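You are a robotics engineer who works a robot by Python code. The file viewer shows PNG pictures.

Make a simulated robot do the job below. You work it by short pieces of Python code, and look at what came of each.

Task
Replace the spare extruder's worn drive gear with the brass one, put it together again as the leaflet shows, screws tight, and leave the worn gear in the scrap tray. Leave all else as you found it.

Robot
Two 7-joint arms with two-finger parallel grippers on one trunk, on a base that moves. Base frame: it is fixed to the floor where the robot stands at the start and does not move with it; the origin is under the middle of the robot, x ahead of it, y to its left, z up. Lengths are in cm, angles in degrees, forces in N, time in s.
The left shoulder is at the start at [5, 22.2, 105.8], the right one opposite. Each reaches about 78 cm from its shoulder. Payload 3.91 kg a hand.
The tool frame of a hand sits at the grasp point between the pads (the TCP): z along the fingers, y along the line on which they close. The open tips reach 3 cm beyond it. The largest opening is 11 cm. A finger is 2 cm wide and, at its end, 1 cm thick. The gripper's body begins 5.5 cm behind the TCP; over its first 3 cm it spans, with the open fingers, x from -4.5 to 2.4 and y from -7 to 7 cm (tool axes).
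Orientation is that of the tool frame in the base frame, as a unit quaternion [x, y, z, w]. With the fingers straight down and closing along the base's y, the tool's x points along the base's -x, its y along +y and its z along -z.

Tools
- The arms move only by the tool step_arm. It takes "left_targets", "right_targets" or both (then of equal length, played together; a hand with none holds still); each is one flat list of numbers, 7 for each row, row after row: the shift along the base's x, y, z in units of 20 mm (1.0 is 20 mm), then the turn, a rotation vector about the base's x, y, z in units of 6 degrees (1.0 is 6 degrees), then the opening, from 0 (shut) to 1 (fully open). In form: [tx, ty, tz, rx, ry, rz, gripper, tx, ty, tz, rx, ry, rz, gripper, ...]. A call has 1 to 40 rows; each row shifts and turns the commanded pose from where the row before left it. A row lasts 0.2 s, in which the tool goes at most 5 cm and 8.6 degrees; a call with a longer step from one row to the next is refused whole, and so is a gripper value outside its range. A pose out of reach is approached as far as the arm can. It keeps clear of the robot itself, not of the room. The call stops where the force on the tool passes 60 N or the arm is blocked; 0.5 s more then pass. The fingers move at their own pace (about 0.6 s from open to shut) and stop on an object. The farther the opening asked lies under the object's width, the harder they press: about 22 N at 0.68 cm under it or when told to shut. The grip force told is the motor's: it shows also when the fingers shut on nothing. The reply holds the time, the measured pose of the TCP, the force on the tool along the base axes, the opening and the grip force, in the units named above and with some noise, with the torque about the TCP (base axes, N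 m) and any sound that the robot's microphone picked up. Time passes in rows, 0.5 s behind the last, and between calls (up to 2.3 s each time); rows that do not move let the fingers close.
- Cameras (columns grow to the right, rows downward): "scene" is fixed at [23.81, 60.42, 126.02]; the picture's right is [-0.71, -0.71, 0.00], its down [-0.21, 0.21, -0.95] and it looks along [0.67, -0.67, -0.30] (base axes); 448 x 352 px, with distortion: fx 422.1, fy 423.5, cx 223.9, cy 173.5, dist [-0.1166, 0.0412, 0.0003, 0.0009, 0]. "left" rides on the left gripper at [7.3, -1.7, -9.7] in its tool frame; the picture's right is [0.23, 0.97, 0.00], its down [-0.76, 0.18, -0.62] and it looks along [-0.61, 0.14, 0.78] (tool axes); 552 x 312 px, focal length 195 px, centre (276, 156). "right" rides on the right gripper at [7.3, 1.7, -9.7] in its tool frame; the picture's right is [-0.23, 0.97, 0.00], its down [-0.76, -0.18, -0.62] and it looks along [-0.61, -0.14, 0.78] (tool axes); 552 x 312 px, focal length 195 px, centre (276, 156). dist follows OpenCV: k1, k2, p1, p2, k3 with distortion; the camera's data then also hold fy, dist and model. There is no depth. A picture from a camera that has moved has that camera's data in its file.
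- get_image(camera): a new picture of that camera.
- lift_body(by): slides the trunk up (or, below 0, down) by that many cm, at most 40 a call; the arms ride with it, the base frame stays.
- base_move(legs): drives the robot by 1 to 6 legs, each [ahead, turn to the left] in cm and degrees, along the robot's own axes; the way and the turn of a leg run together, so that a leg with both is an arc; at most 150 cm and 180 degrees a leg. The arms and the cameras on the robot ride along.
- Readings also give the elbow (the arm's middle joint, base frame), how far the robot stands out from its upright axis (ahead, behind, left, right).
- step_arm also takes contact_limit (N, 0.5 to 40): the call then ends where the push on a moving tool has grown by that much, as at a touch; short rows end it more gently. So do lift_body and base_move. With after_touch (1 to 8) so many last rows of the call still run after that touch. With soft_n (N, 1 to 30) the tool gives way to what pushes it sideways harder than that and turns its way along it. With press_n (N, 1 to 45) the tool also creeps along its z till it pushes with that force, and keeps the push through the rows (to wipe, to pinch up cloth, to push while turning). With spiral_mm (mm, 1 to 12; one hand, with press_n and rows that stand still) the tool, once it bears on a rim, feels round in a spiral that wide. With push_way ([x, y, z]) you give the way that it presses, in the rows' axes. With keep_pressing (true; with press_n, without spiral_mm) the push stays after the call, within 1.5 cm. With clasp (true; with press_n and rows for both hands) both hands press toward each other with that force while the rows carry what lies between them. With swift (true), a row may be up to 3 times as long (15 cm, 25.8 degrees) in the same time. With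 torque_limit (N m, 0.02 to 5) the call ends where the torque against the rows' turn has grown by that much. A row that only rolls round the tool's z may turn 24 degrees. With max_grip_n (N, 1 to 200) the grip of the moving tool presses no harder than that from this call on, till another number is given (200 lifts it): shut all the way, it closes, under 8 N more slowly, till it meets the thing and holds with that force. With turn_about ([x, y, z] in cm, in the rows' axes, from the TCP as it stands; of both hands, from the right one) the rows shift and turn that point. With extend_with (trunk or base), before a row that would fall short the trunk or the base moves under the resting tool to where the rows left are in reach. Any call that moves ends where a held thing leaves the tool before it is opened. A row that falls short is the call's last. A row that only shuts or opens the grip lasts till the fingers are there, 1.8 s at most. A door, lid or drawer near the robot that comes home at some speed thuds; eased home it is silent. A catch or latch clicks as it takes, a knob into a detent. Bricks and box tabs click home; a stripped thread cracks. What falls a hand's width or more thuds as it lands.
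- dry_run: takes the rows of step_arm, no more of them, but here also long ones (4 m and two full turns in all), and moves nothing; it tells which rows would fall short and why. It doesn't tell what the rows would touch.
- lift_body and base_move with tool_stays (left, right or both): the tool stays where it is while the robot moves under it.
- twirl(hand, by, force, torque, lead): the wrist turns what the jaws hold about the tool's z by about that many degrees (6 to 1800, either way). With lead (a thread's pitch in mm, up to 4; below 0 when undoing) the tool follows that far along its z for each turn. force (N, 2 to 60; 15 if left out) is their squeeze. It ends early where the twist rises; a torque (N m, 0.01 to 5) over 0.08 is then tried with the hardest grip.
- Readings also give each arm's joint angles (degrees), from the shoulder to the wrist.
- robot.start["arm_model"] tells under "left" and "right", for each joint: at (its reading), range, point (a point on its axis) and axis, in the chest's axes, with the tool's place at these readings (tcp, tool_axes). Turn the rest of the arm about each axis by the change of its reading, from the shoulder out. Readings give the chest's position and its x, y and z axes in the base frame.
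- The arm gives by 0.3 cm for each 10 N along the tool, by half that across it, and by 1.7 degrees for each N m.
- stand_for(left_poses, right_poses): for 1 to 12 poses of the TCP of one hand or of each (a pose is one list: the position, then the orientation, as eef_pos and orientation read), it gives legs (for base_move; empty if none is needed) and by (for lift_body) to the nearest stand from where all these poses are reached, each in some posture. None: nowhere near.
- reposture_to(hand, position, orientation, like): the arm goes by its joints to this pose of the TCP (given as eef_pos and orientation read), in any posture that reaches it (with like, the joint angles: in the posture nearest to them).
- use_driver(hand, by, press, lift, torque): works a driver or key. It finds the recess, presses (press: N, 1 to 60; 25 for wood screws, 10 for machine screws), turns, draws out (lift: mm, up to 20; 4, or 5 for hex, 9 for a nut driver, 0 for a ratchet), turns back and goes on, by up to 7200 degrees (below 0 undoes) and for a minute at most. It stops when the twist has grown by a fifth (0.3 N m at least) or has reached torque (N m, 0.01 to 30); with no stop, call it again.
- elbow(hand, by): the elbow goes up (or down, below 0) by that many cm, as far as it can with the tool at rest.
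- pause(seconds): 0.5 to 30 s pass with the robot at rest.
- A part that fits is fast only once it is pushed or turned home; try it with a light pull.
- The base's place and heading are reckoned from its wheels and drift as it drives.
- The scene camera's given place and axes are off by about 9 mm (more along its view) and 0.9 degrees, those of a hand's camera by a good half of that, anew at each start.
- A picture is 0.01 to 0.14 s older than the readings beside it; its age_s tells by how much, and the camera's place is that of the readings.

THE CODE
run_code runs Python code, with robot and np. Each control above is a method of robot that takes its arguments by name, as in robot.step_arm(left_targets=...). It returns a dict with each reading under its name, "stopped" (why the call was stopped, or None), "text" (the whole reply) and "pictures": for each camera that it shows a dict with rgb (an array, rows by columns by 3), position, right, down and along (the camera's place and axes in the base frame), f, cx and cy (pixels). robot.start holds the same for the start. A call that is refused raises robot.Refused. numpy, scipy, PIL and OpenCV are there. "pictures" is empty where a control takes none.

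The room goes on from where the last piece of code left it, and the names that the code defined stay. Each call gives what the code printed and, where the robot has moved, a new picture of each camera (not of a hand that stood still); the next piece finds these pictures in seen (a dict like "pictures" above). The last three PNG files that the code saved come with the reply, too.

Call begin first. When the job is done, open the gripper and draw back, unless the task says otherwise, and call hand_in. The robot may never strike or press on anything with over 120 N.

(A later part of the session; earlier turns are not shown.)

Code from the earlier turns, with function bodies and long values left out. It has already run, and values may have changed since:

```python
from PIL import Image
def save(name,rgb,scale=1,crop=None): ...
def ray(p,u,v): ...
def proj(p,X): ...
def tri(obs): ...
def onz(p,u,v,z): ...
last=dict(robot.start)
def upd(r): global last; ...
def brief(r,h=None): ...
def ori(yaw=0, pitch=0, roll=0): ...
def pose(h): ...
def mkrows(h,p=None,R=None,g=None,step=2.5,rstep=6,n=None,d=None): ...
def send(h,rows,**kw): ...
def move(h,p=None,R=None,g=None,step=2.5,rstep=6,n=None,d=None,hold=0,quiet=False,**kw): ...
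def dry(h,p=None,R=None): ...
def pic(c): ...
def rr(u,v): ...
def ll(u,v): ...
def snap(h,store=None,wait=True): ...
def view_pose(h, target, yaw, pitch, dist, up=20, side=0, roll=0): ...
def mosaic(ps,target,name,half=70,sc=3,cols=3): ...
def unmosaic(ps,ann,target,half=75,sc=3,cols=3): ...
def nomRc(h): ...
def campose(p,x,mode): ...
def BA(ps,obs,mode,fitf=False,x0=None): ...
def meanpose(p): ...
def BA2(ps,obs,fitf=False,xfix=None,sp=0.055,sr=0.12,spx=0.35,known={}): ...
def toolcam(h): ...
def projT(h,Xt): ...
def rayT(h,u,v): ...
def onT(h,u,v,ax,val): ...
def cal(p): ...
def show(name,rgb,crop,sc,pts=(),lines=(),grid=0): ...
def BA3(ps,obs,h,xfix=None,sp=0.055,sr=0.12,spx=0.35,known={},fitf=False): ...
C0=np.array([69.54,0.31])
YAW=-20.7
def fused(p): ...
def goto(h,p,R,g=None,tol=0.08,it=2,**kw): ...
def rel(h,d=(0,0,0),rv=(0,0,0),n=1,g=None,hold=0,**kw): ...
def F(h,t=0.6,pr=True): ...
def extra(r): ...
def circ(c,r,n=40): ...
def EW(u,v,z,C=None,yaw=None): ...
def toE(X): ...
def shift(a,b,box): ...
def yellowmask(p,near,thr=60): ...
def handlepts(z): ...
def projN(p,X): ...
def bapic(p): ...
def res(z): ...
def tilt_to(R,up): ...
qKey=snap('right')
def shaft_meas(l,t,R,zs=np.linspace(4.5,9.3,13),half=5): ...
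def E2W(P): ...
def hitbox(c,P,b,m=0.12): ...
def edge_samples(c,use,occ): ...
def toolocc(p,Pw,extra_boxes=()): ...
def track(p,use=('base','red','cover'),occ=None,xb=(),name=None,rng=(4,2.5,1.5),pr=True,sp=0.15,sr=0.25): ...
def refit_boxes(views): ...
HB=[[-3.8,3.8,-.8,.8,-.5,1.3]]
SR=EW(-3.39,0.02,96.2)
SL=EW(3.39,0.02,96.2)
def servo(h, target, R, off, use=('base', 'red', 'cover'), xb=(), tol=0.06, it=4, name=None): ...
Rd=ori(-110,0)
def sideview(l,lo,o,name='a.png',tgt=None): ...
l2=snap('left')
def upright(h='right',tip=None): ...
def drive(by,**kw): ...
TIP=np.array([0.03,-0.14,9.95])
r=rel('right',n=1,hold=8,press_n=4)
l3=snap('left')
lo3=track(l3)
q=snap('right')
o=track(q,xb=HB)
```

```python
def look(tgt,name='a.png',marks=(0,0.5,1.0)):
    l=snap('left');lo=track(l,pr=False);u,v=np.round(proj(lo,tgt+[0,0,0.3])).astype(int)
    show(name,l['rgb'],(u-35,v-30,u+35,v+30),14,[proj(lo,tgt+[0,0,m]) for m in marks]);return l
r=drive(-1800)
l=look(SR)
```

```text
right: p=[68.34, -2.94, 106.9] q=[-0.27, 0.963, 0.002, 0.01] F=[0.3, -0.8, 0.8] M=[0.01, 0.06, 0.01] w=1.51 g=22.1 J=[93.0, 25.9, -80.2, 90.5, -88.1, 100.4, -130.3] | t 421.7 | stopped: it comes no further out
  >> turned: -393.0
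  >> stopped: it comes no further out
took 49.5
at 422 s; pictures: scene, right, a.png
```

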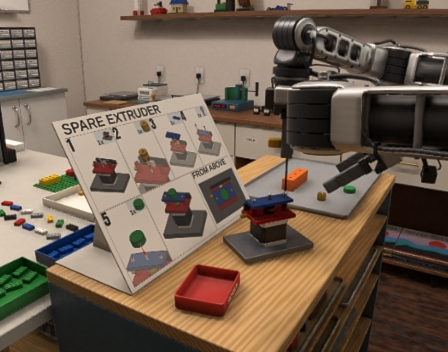

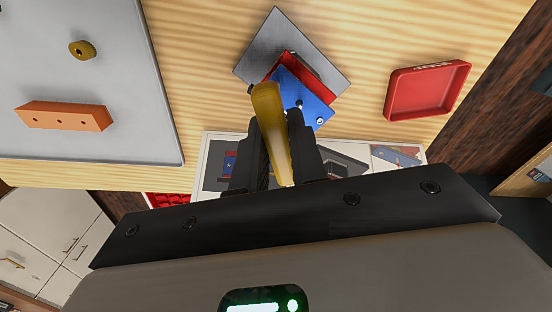

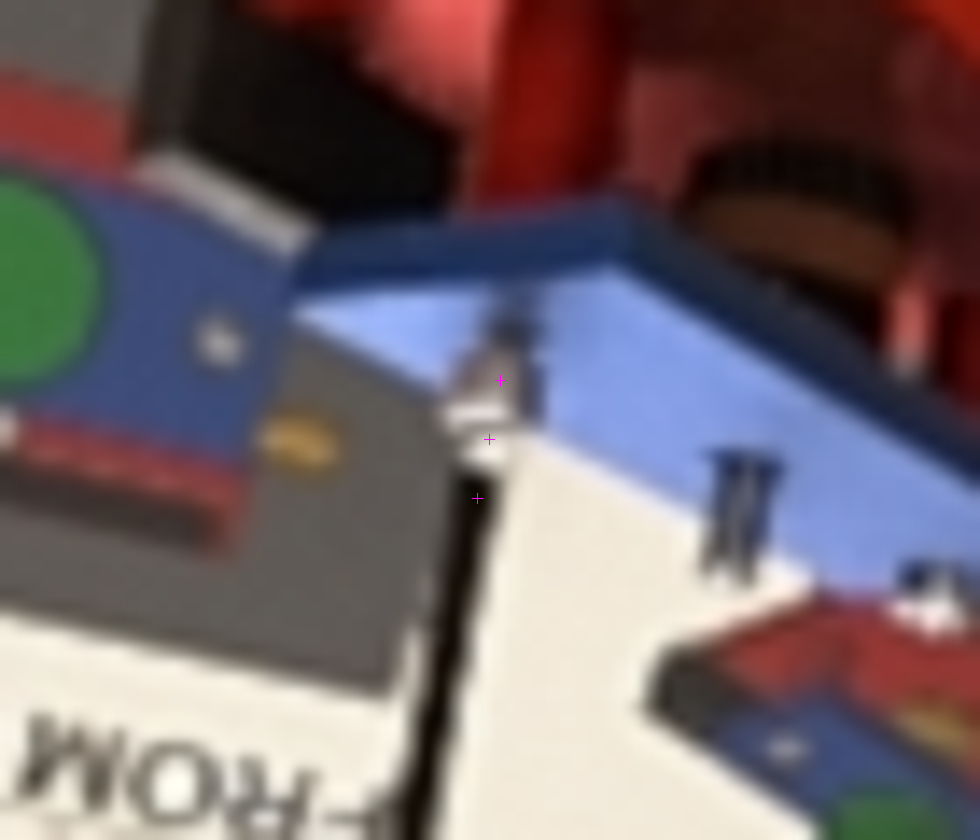

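```python
r=rel('right',(0,0,2.5),n=4,contact_limit=3);brief(r,'right')
move('right',SL+[0,0,3]-Rd.apply(TIP),ori(-45,0),quiet=True,rstep=8)
move('right',SL+[0,0,2]-Rd.apply(TIP),Rd,quiet=True,rstep=8)
move('right',SL+[0,0,0.7]-Rd.apply(TIP),Rd,contact_limit=3)
q,o=servo('right',SL+[0,0,0.55],Rd,TIP,xb=HB,name='b.png')
l=look(SL)
```

```text
right: p=[68.31, -2.85, 109.28] q=[-0.271, 0.962, 0.001, 0.009] F=[0.2, 0.2, -0.6] M=[-0.01, 0.02, 0.01] w=1.51 g=21.4 J=[94.4, 25.5, -78.9, 89.8, -86.8, 102.4, -130.3] | t 423.6 | stopped: None
right: p=[70.86, 3.34, 106.84] q=[0.818, 0.575, 0.003, 0.0] F=[-0.7, 0.1, -1.1] M=[0.0, 0.0, -0.05] w=1.51 g=22.1 J=[98.9, 12.6, -89.0, 71.0, -83.0, 95.3, 4.9] | t 429.0 | stopped: None
 servo 0 err [-0.009  0.024 -0.018] rot [-0.094  0.564  0.156] vs readings [-0.061 -0.001 -0.115]
at 430 s; pictures: scene, right, b.png, a.png
```

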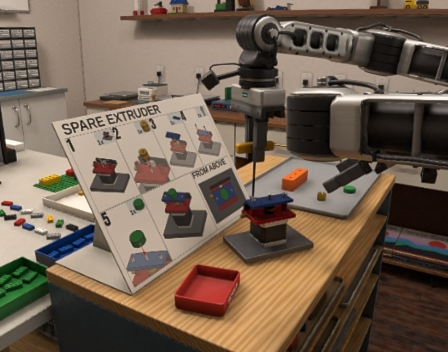

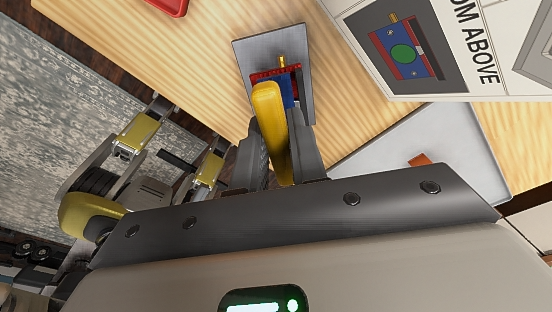

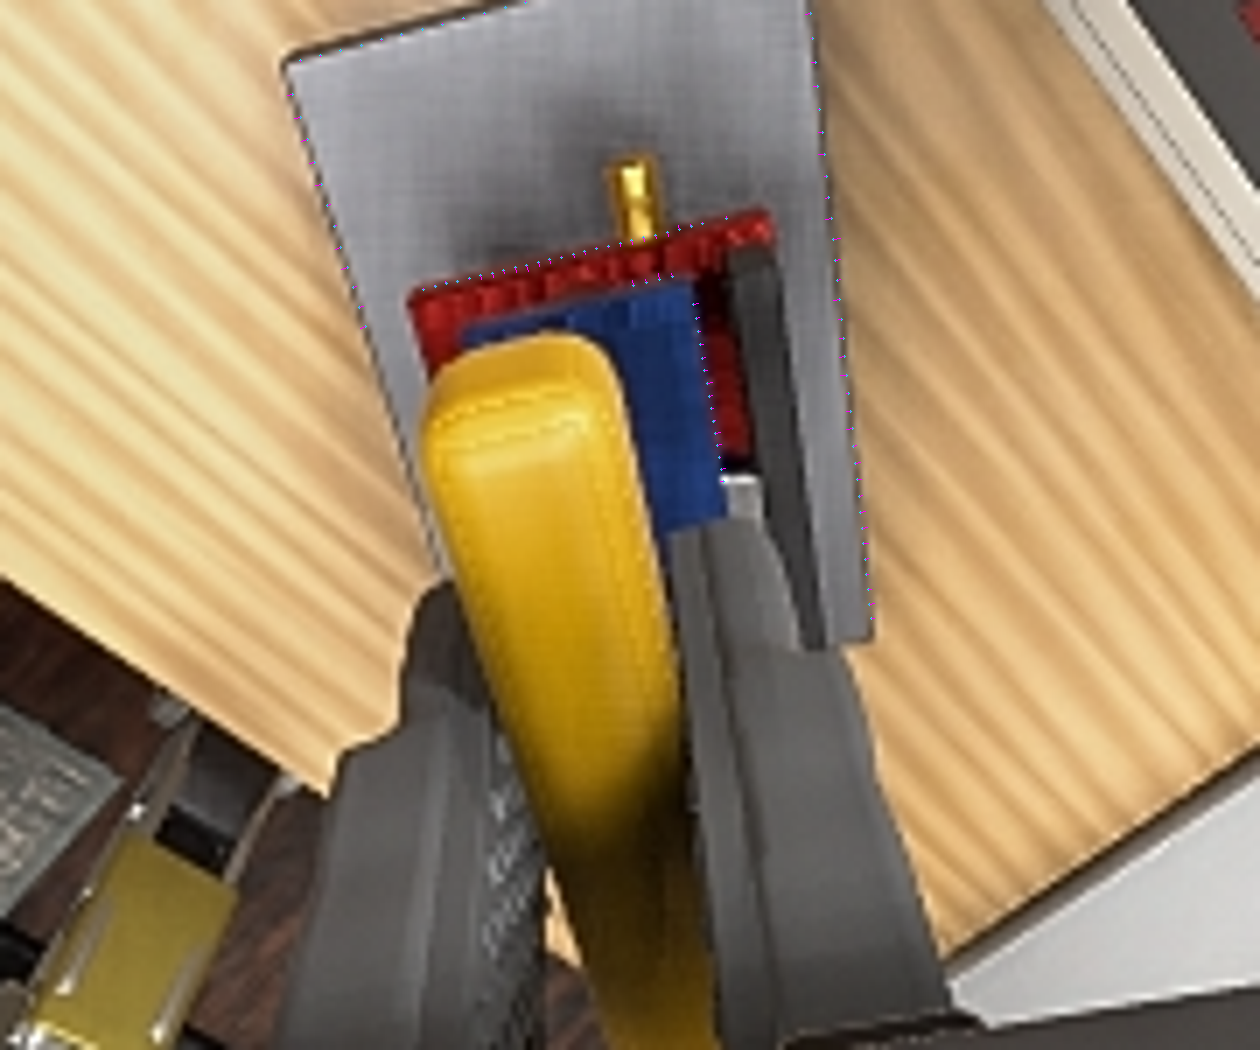

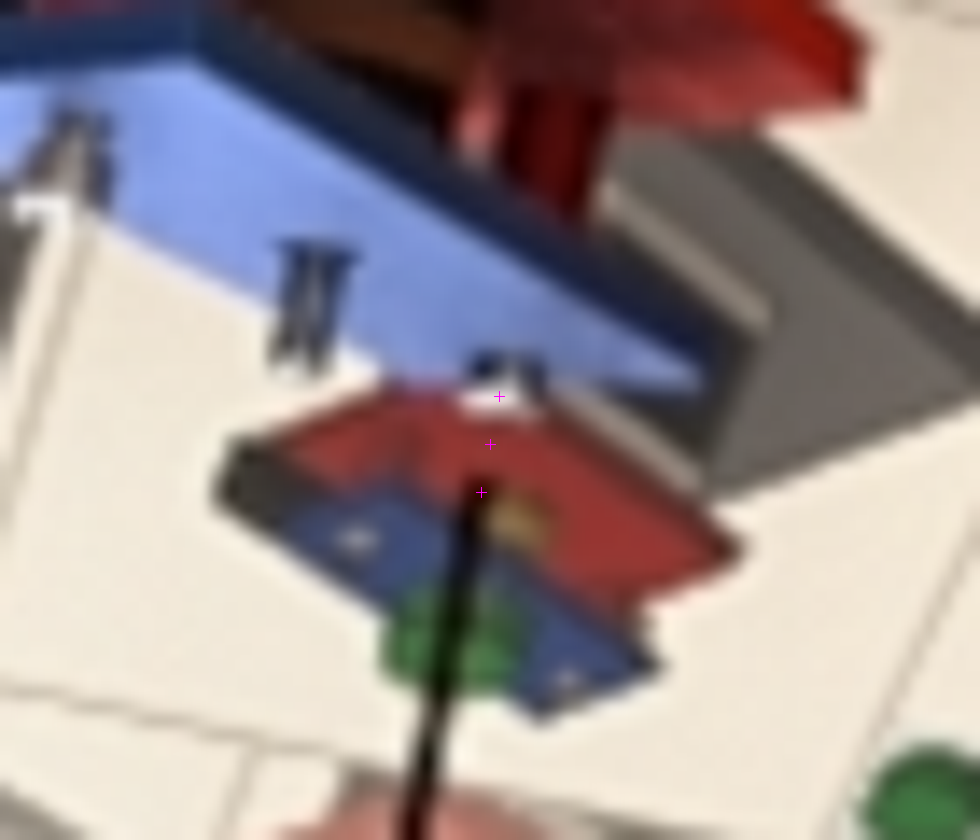

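```python
rel('right',(0,0,-0.2))
r=drive(-1800)
l=look(SL)
```

```text
right: p=[70.89, 3.27, 106.92] q=[-0.22, 0.976, 0.006, -0.004] F=[1.0, 1.1, 0.4] M=[0.02, -0.01, 0.0] w=1.51 g=21.9 J=[95.4, 12.7, -84.0, 70.9, -86.6, 98.2, -130.3] | t 485.5 | stopped: None
  >> turned: -484.0
took 55.0
at 486 s; pictures: scene, right, a.png
```

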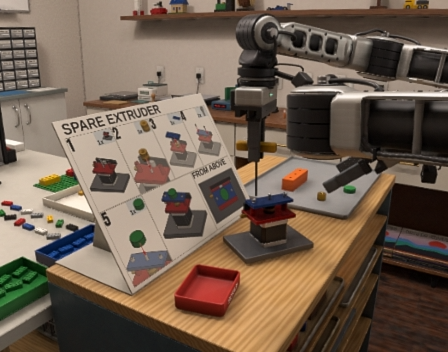

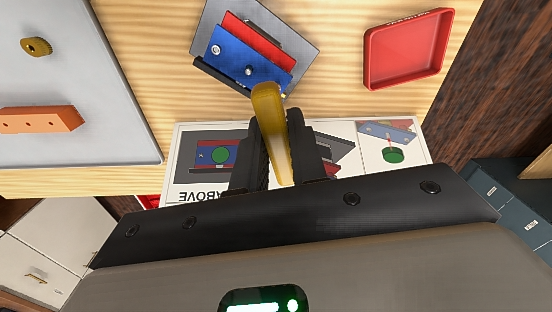

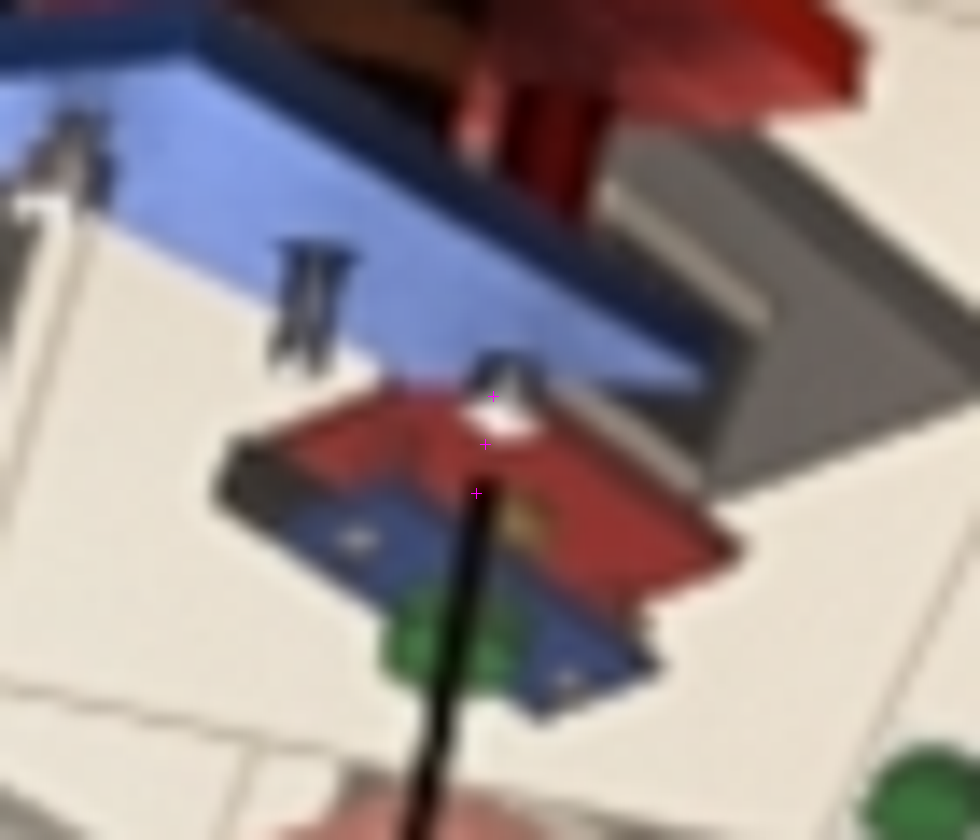

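```python
upright()
r=rel('right',n=1,hold=10,press_n=4);brief(r,'right')
r=drive(-1800)
l=look(SL)
```

```text
lean [-0.492 -0.607 -0.   ]
right p [70.72, 3.52, 106.99] meanF [-0.21  0.3  -0.4 ] M [-0.03, 0.01, 0.03] w 1.51 g 22.0
right: p=[70.67, 3.48, 106.4] q=[-0.219, 0.976, 0.001, -0.002] F=[0.2, -0.5, 4.6] M=[0.03, 0.01, 0.02] w=1.51 g=22.5 J=[94.9, 12.3, -84.5, 71.1, -87.3, 97.6, -130.1] | t 490.1 | stopped: None
right: p=[70.61, 3.62, 106.97] q=[-0.292, 0.956, 0.0, -0.003] F=[1.0, 0.3, 0.4] M=[0.02, 0.0, -0.02] w=1.51 g=22.1 J=[95.2, 11.9, -83.4, 70.5, -87.5, 99.1, -138.7] | t 554.5 | stopped: None
  >> turned: -51.0
took 64.39999999999998
at 555 s; pictures: scene, right, a.png
```

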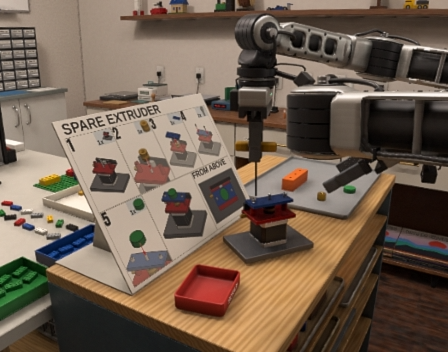

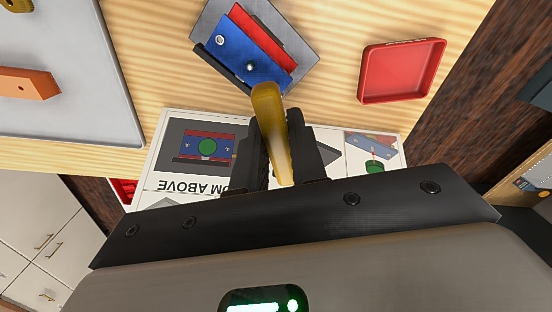

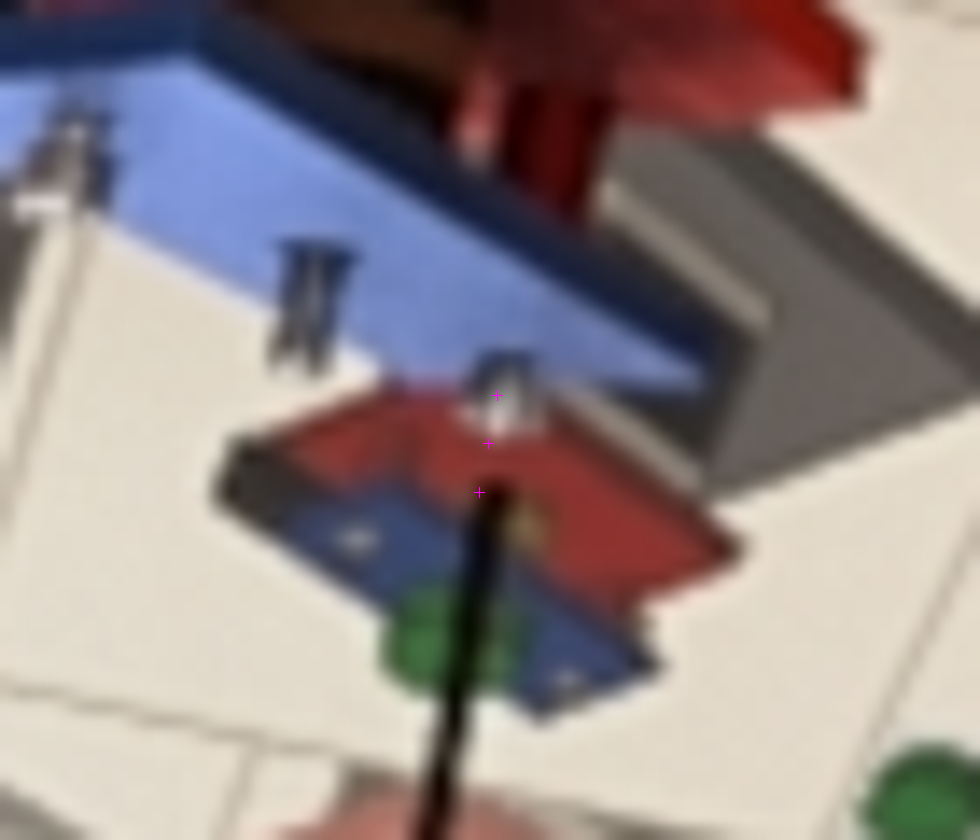

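```python
q=snap('right')
A=Image.fromarray(qKey['rgb']).crop((235,70,315,195)).resize((640,1000),Image.BICUBIC);B=Image.fromarray(q['rgb']).crop((235,70,315,195)).resize((640,1000),Image.BICUBIC)
M=Image.new('RGB',(1280,1000));M.paste(A,(0,0));M.paste(B,(640,0));M.save('a.png')
rel('right',(0,0,1.5),n=2)
KM=[]
for yaw in (25,-65,-155,-245):
    move('right',[SL[0],SL[1],108.5],ori(yaw,0),quiet=True,rstep=8)
    q=snap('right');l=snap('left',wait=False);t,R=fused(q)
    o=track(q,xb=HB,pr=False)
    m=shaft_meas(l,t,R,zs=np.linspace(4.5,8.5,11),half=4);KM.append((q,l,m));print(yaw,t,o['t']-t,np.polyfit(m[:,0]-9.9,m[:,3],1),m[:,3].round(1))
```

```text
25 [ 70.752   3.553 108.597] [-0.086 -0.001 -0.117] [-0.1  -0.01] [0.4 0.6 0.6 0.3 0.3 0.3 0.2 0.2 0.2 0.3 0.1]
-65 [ 70.692   3.453 108.306] [-0.011 -0.045 -0.075] [0.076 1.455] [1.  1.3 0.9 1.2 1.1 1.2 1.1 1.3 1.3 1.3 1.4]
-155 [ 70.59    3.419 108.486] [-0.029 -0.009 -0.007] [-0.162 -0.606] [ 0.1  0.9  0.1 -0.2 -0.1 -0.3 -0.2 -0.3 -0.1 -0.3 -0.1]
-245 [ 70.685   3.637 108.43 ] [-0.008 -0.008 -0.077] [-0.243 -1.998] [-0.7 -0.6 -0.8 -1.1 -1.3 -1.2 -1.4 -1.3 -1.5 -1.4 -1.6]
at 567 s; pictures: scene, right, a.png
```

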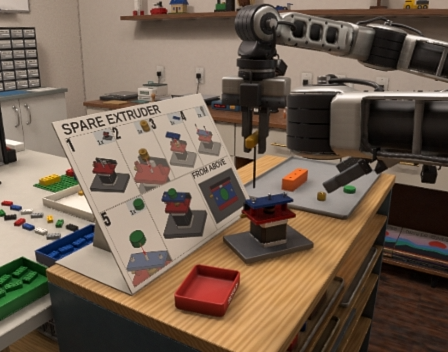

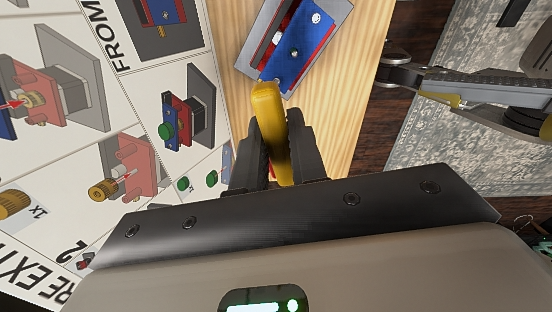

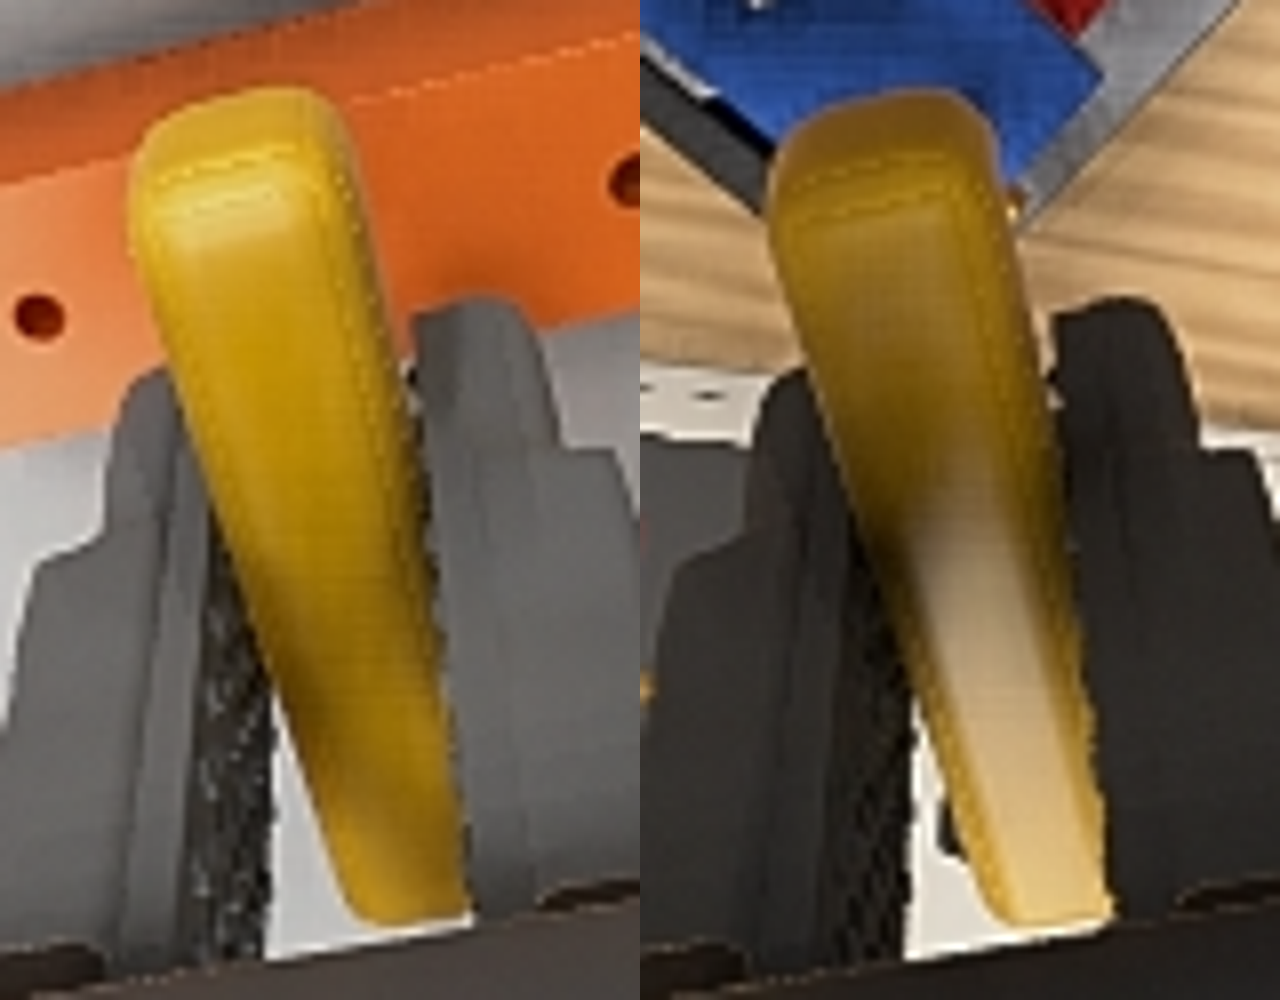

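```python
TIP=np.array([0.22,0.0,9.85])
move('right',SL+[0,0,1.5]-Rd.apply(TIP),Rd,quiet=True,rstep=8)
q,o=servo('right',SL+[0,0,0.7],Rd,TIP,xb=HB)
l=look(SL,'b.png')
r=drive(-1800)
l=look(SL)
```

```text
servo 0 err [ 0.038  0.082 -0.858] rot [-0.044  0.44   0.224] vs readings [-0.055  0.019 -0.087]
 servo 1 err [-0.081 -0.065 -0.094] rot [-0.001  0.435  0.24 ] vs readings [-0.027 -0.029 -0.05 ]
 servo 2 err [-0.014 -0.005 -0.188] rot [0.001 0.333 0.284] vs readings [-0.044 -0.013 -0.047]
 servo 3 err [-0.003 -0.005  0.115] rot [-0.035  0.39   0.305] vs readings [-0.019  0.046 -0.089]
right: p=[70.92, 3.48, 106.69] q=[-0.224, 0.975, -0.001, 0.012] F=[-0.1, 0.2, -0.6] M=[-0.04, 0.02, 0.03] w=1.51 g=21.9 J=[95.9, 12.4, -83.1, 71.8, -88.4, 99.0, -129.9] | t 628.1 | stopped: None
  >> turned: -827.0
took 52.60000000000002
at 629 s; pictures: scene, right, b.png, a.png
```

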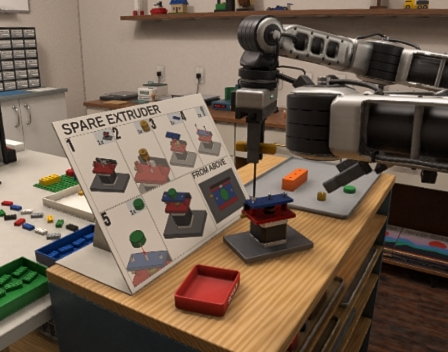

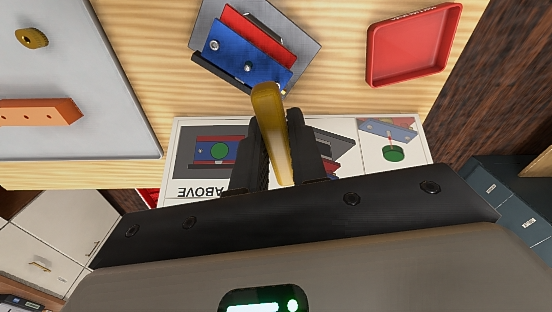

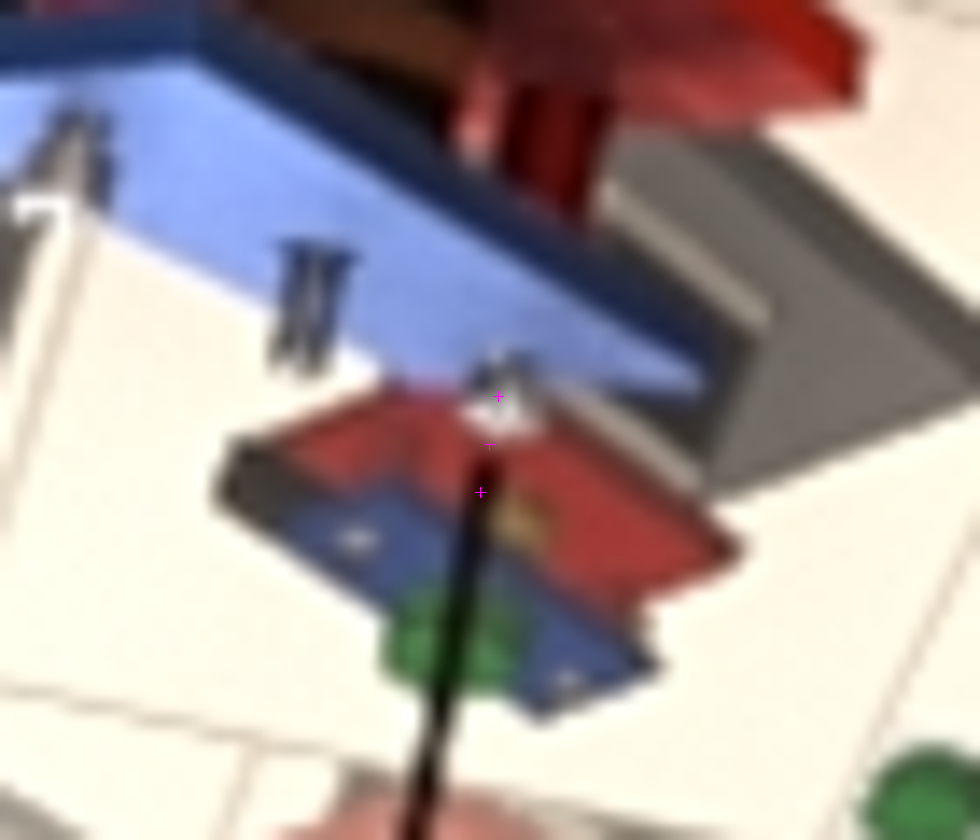

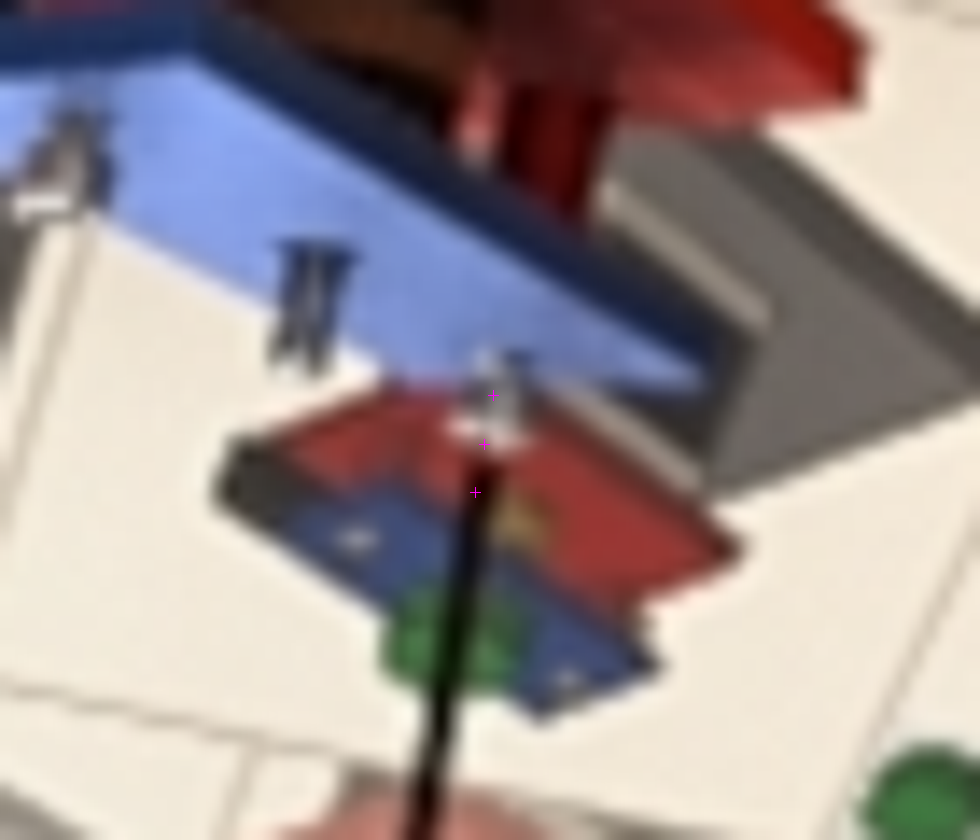

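```python
r=rel('right',(0,0,1.0),n=2,contact_limit=3)
move('right',SL+[0,0,1.6]-Rd.apply(TIP),Rd,quiet=True,rstep=8)
q,o=servo('right',SL+[0,0,0.9],Rd,TIP,xb=HB)
r=drive(-600)
l=look(SL)
```

```text
servo 0 err [-0.037 -0.19  -0.56 ] rot [-0.08   0.075  0.356] vs readings [-0.026  0.05  -0.138]
 servo 1 err [ 0.086 -0.059 -0.078] rot [-0.037 -0.008  0.288] vs readings [-0.099  0.058 -0.2  ]
 servo 2 err [0.037 0.012 0.024] rot [-0.073  0.006  0.229] vs readings [-0.057  0.029 -0.061]
right: p=[70.8, 3.42, 106.06] q=[0.746, 0.666, -0.004, 0.006] F=[0.4, -0.4, -0.4] M=[0.13, 0.03, -0.37] w=1.55 g=22.0 J=[96.3, 11.7, -84.9, 70.2, -86.6, 98.9, -8.3] | t 644.6 | stopped: the grip bears no more twist
  >> turned: -5.0
  >> stopped: the grip bears no more twist
took 8.899999999999977
at 645 s; pictures: scene, right, a.png
```

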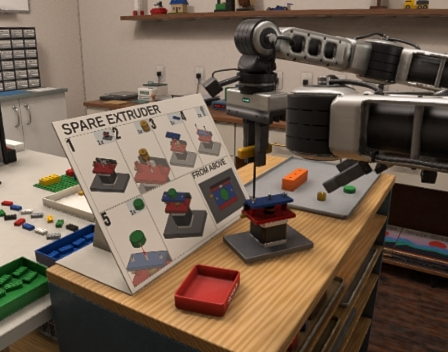

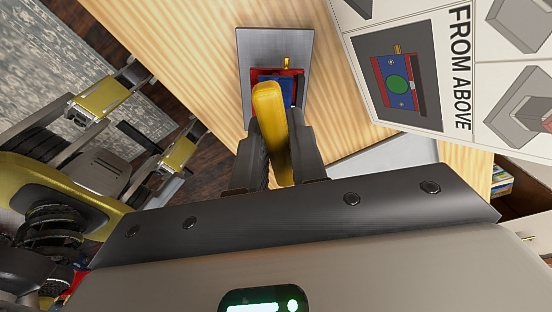

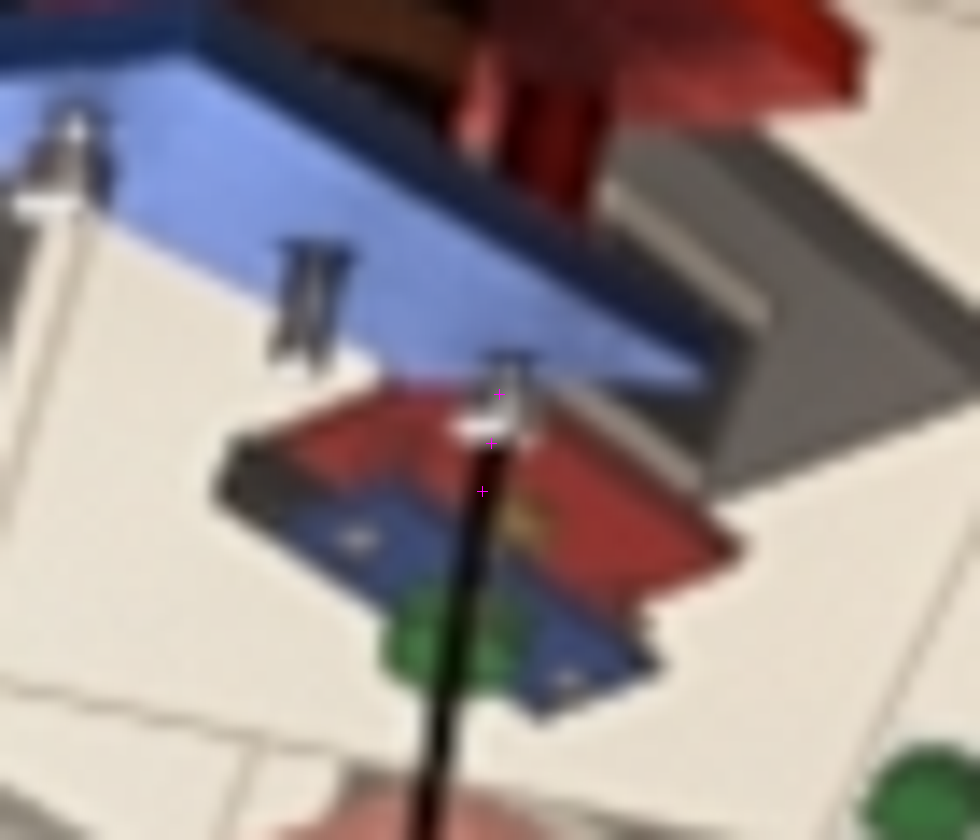

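```python
F('right')
for i in range(5):
    if abs(last['right_moment'][2])<0.06: break
    rel('right',rv=(0,0,-1.5));F('right')
for i in range(4):
    r=rel('right',(0,0,0.25),contact_limit=3);extra(r);F('right')
l=look(SL)
```

```text
right p [70.81, 3.42, 106.06] meanF [-0.28  0.02 -0.51] M [0.12, -0.15, -0.47] w 1.55 g 22.0
right p [70.81, 3.43, 106.07] meanF [-0.34 -0.11 -0.35] M [-0.06, -0.04, -0.18] w 1.54 g 21.6
right p [70.8, 3.43, 106.07] meanF [-0.01 -0.02 -0.21] M [0.0, 0.02, -0.05] w 1.54 g 21.5
  >> right joints allow a turn about the tool's z of: [180.0, -160.0]
  >> stopped in row 1 (right hand): the force on the tool changed by as much as was asked; the commanded pose now lies on the row's line, as far along as the tool got
right p [70.83, 3.41, 106.07] meanF [-0.67  0.42 -0.24] M [0.0, 0.05, -0.05] w 1.51 g 21.7
  >> right joints allow a turn about the tool's z of: [180.0, -160.0]
  >> stopped in row 1 (right hand): the force on the tool changed by as much as was asked; the commanded pose now lies on the row's line, as far along as the tool got
right p [70.82, 3.42, 106.07] meanF [-0.3  -0.19 -0.22] M [-0.05, 0.02, -0.07] w 1.51 g 22.5
  >> right joints allow a turn about the tool's z of: [180.0, -160.0]
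  >> stopped in row 1 (right hand): the force on the tool changed by as much as was asked; the commanded pose now lies on the row's line, as far along as the tool got
right p [70.83, 3.41, 106.07] meanF [-0.59  0.19  0.01] M [0.04, 0.06, -0.08] w 1.51 g 21.4
  >> right joints allow a turn about the tool's z of: [180.0, -160.0]
  >> stopped in row 1 (right hand): the force on the tool changed by as much as was asked; the commanded pose now lies on the row's line, as far along as the tool got
right p [70.82, 3.42, 106.07] meanF [-0.13 -0.15  0.  ] M [-0.01, 0.04, -0.04] w 1.51 g 21.6
at 655 s; pictures: scene, a.png
```

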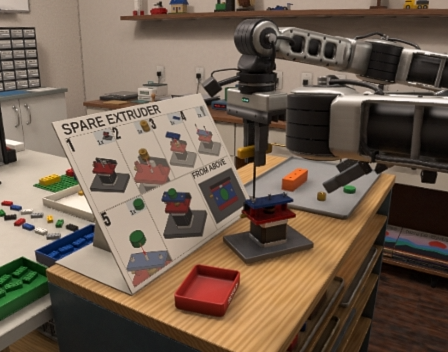

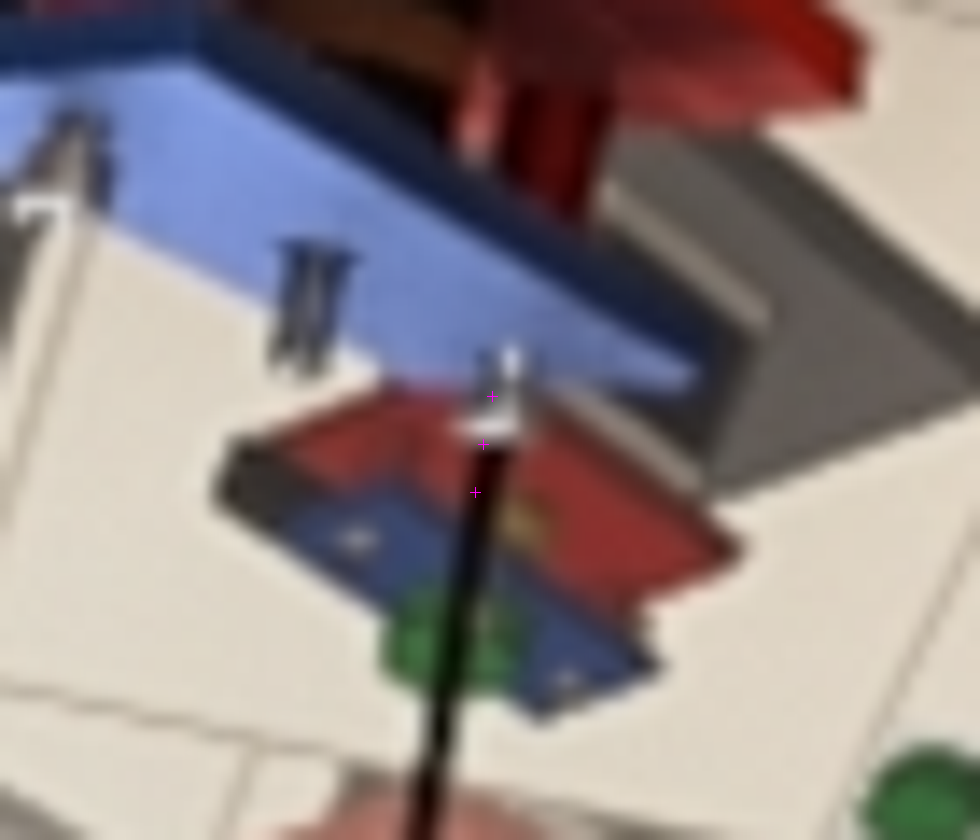

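```python
rel('right',rv=(0,0,-1.5));F('right')
for i in range(3):
    r=rel('right',(0,0,0.15));extra(r);f=F('right')
    if f[2]<-6: break
l=look(SL)
```

```text
right p [70.82, 3.42, 106.07] meanF [ 0.03 -0.05 -0.06] M [-0.04, 0.0, -0.04] w 1.51 g 22.1
  >> right joints allow a turn about the tool's z of: [180.0, -160.0]
right p [70.83, 3.39, 106.45] meanF [-0.26  0.03 -0.86] M [-0.01, 0.0, 0.03] w 1.51 g 22.5
  >> right joints allow a turn about the tool's z of: [180.0, -160.0]
right p [70.9, 3.41, 106.67] meanF [ 0.07  0.24 -0.51] M [-0.01, 0.01, -0.04] w 1.51 g 21.6
  >> right joints allow a turn about the tool's z of: [180.0, -160.0]
right p [70.9, 3.41, 106.76] meanF [ 0.01 -0.03 -0.19] M [0.03, -0.02, -0.02] w 1.51 g 22.1
at 660 s; pictures: scene, right, a.png
```

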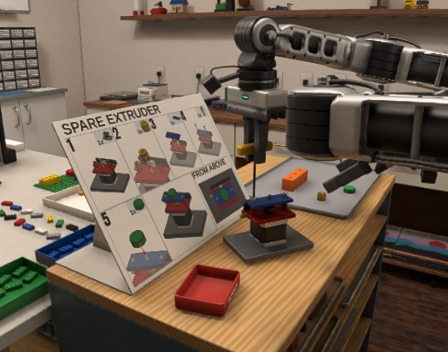

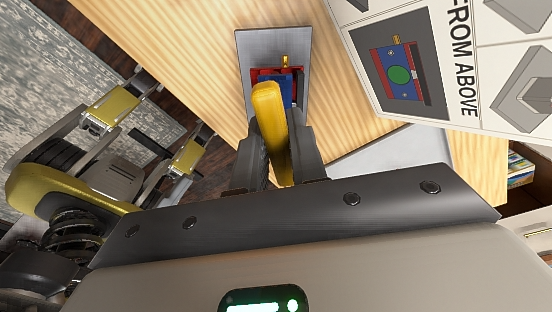

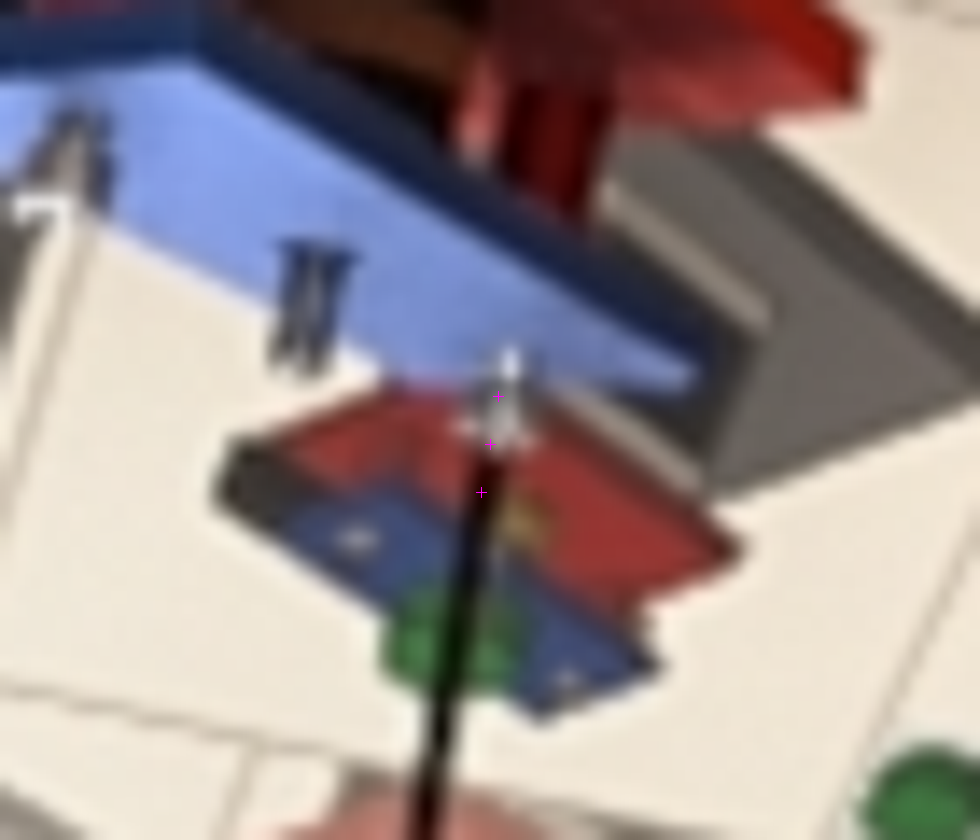

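```python
r=rel('right',(0,0,4),n=4,contact_limit=4);brief(r,'right')
l=look(SL,'b.png')
move('left',[56,4,108],ori(20,25),quiet=True)
move('right',[76,-12,112],ori(-130,0),quiet=True)
move('right',[80,-30,111],ori(-166,0))
move('left',[66,4,106],ori(30,0))
RC=ori(180+YAW,0)
move('left',[69.5,0.5,105],ori(100,0),quiet=True,rstep=8)
move('left',[*C0,103],RC,g=10/11,rstep=8)
q,o=servo('left',[*C0,102.5],RC,np.zeros(3),name='a.png')
```

```text
right: p=[70.73, 3.4, 110.6] q=[0.767, 0.642, -0.006, 0.005] F=[-0.1, 0.8, -0.9] M=[-0.01, 0.04, 0.01] w=1.51 g=21.7 J=[100.7, 10.3, -82.8, 66.7, -83.9, 103.3, -5.9] | t 661.5 | stopped: None
right: p=[80.16, -29.8, 111.18] q=[0.992, 0.124, 0.0, 0.003] F=[0.2, -1.0, -0.4] M=[0.02, -0.01, -0.02] w=1.51 g=22.1 J=[104.6, 54.0, -88.8, 73.1, -85.8, 105.1, 21.5] | t 667.7 | stopped: None
left: p=[66.01, 3.95, 105.78] q=[-0.255, 0.967, 0.003, -0.003] F=[-0.5, 0.5, -0.2] M=[-0.01, 0.01, 0.0] w=11.0 g=0.0 J=[95.0, 8.1, -83.4, 77.4, -86.6, 98.7, -96.8] | t 669.1 | stopped: None
left: p=[69.54, 0.29, 102.91] q=[0.984, -0.179, -0.002, -0.002] F=[-0.1, 0.3, 0.7] M=[-0.01, -0.03, -0.01] w=10.04 g=0.0 J=[93.9, -1.9, -87.3, 62.6, -87.8, 94.3, 27.9] | t 673.3 | stopped: None
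 servo 0 err [ 0.007 -0.012 -0.465] rot [ 0.055  0.224 -0.015] vs readings [ 0.06   0.032 -0.028]
 servo 1 err [ 0.006 -0.018 -0.05 ] rot [ 0.09   0.231 -0.01 ] vs readings [ 0.025 -0.01  -0.092]
at 675 s; pictures: scene, right, left, b.png, a.png
```

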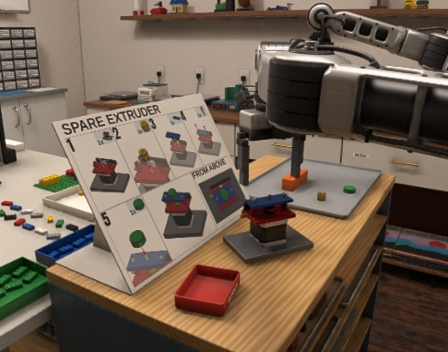

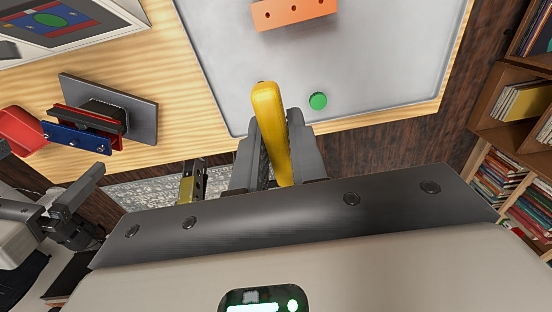

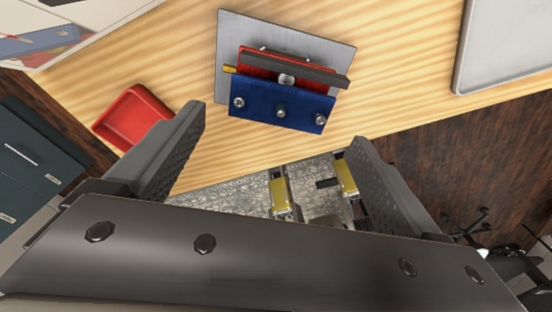

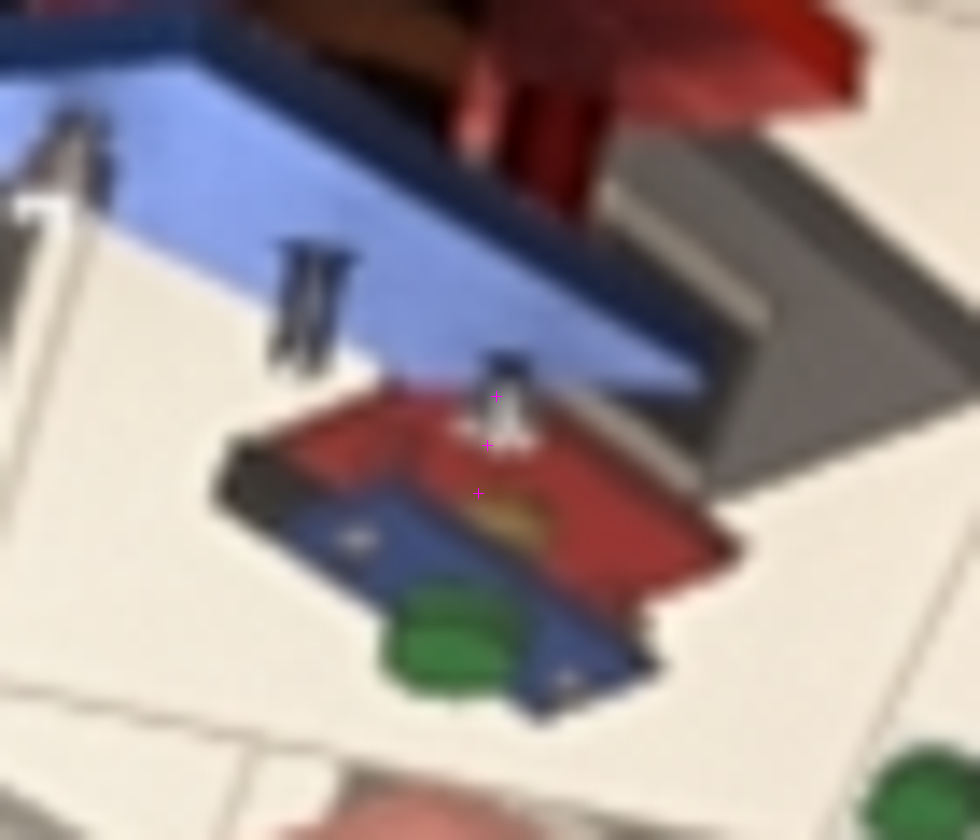

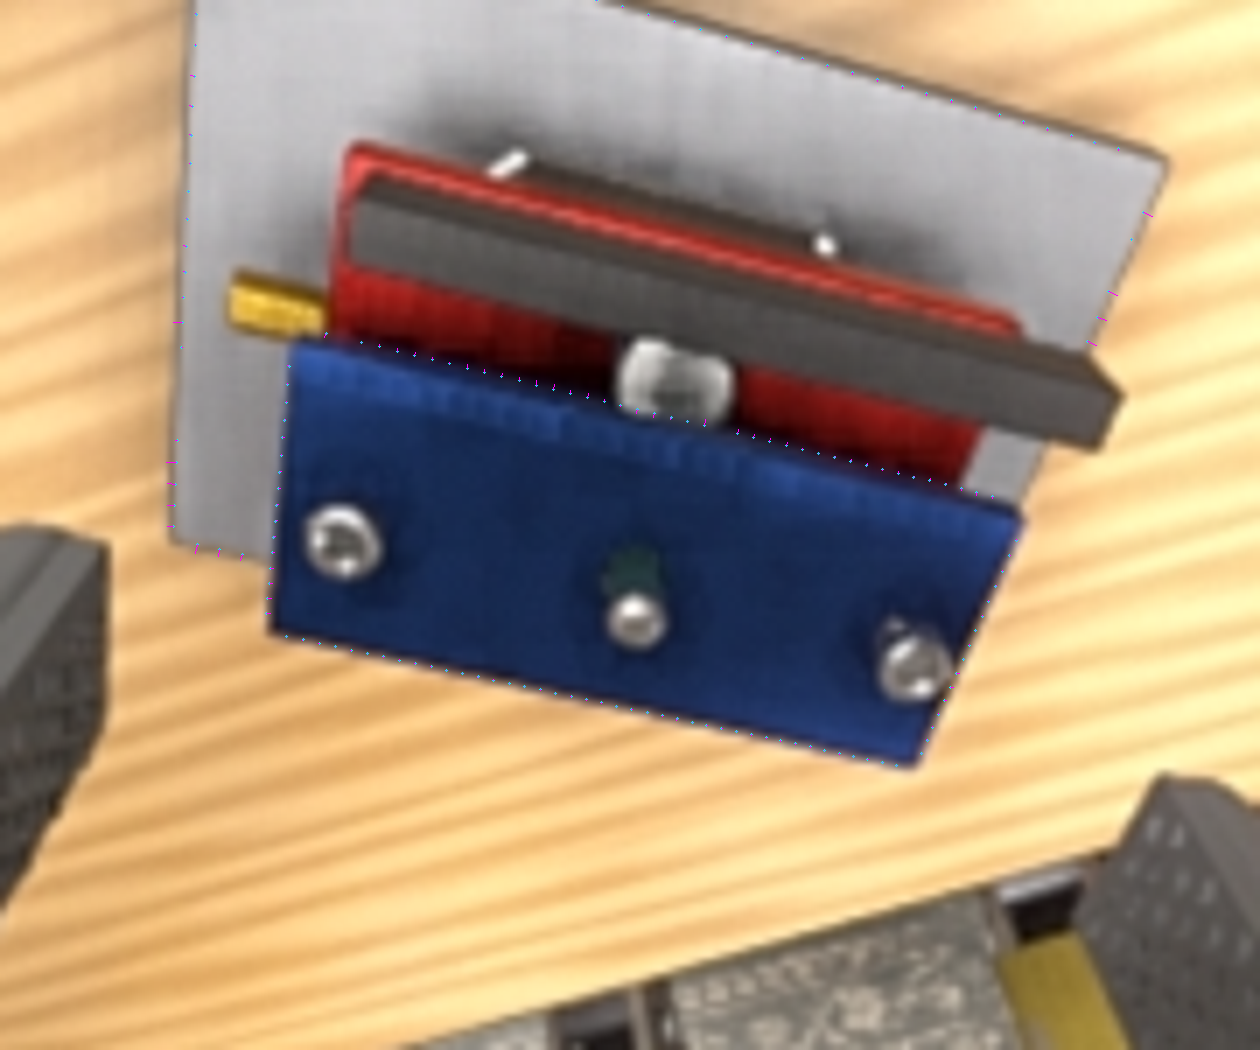

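```python
r=rel('left',(0,0,-3.0),n=4,contact_limit=4)
q,o=servo('left',[*C0,99.5],RC,np.zeros(3),tol=0.05)
r=rel('left',(0,0,-1.9),n=4,contact_limit=4,g=9.4/11);brief(r,'left');extra(r)
q,o=servo('left',[*C0,97.6],RC,np.zeros(3),tol=0.05,name='a.png')
```

```text
servo 0 err [-0.071  0.035 -0.062] rot [0.07  0.254 0.01 ] vs readings [ 0.079 -0.008  0.012]
 servo 1 err [-0.014 -0.045  0.036] rot [0.125 0.191 0.008] vs readings [ 0.022 -0.058  0.014]
left: p=[69.56, 0.36, 97.41] q=[0.984, -0.18, -0.002, -0.002] F=[-0.1, -0.5, -0.7] M=[0.0, 0.02, 0.02] w=9.4 g=0.1 J=[88.7, -1.7, -90.6, 63.2, -91.0, 89.2, 28.0] | t 679.0 | stopped: None
  >> left joints allow a turn about the tool's z of: [200.0, -140.0]
 servo 0 err [0.002 0.005 0.089] rot [0.07  0.278 0.016] vs readings [ 0.064 -0.017 -0.036]
at 680 s; pictures: scene, left, a.png
```

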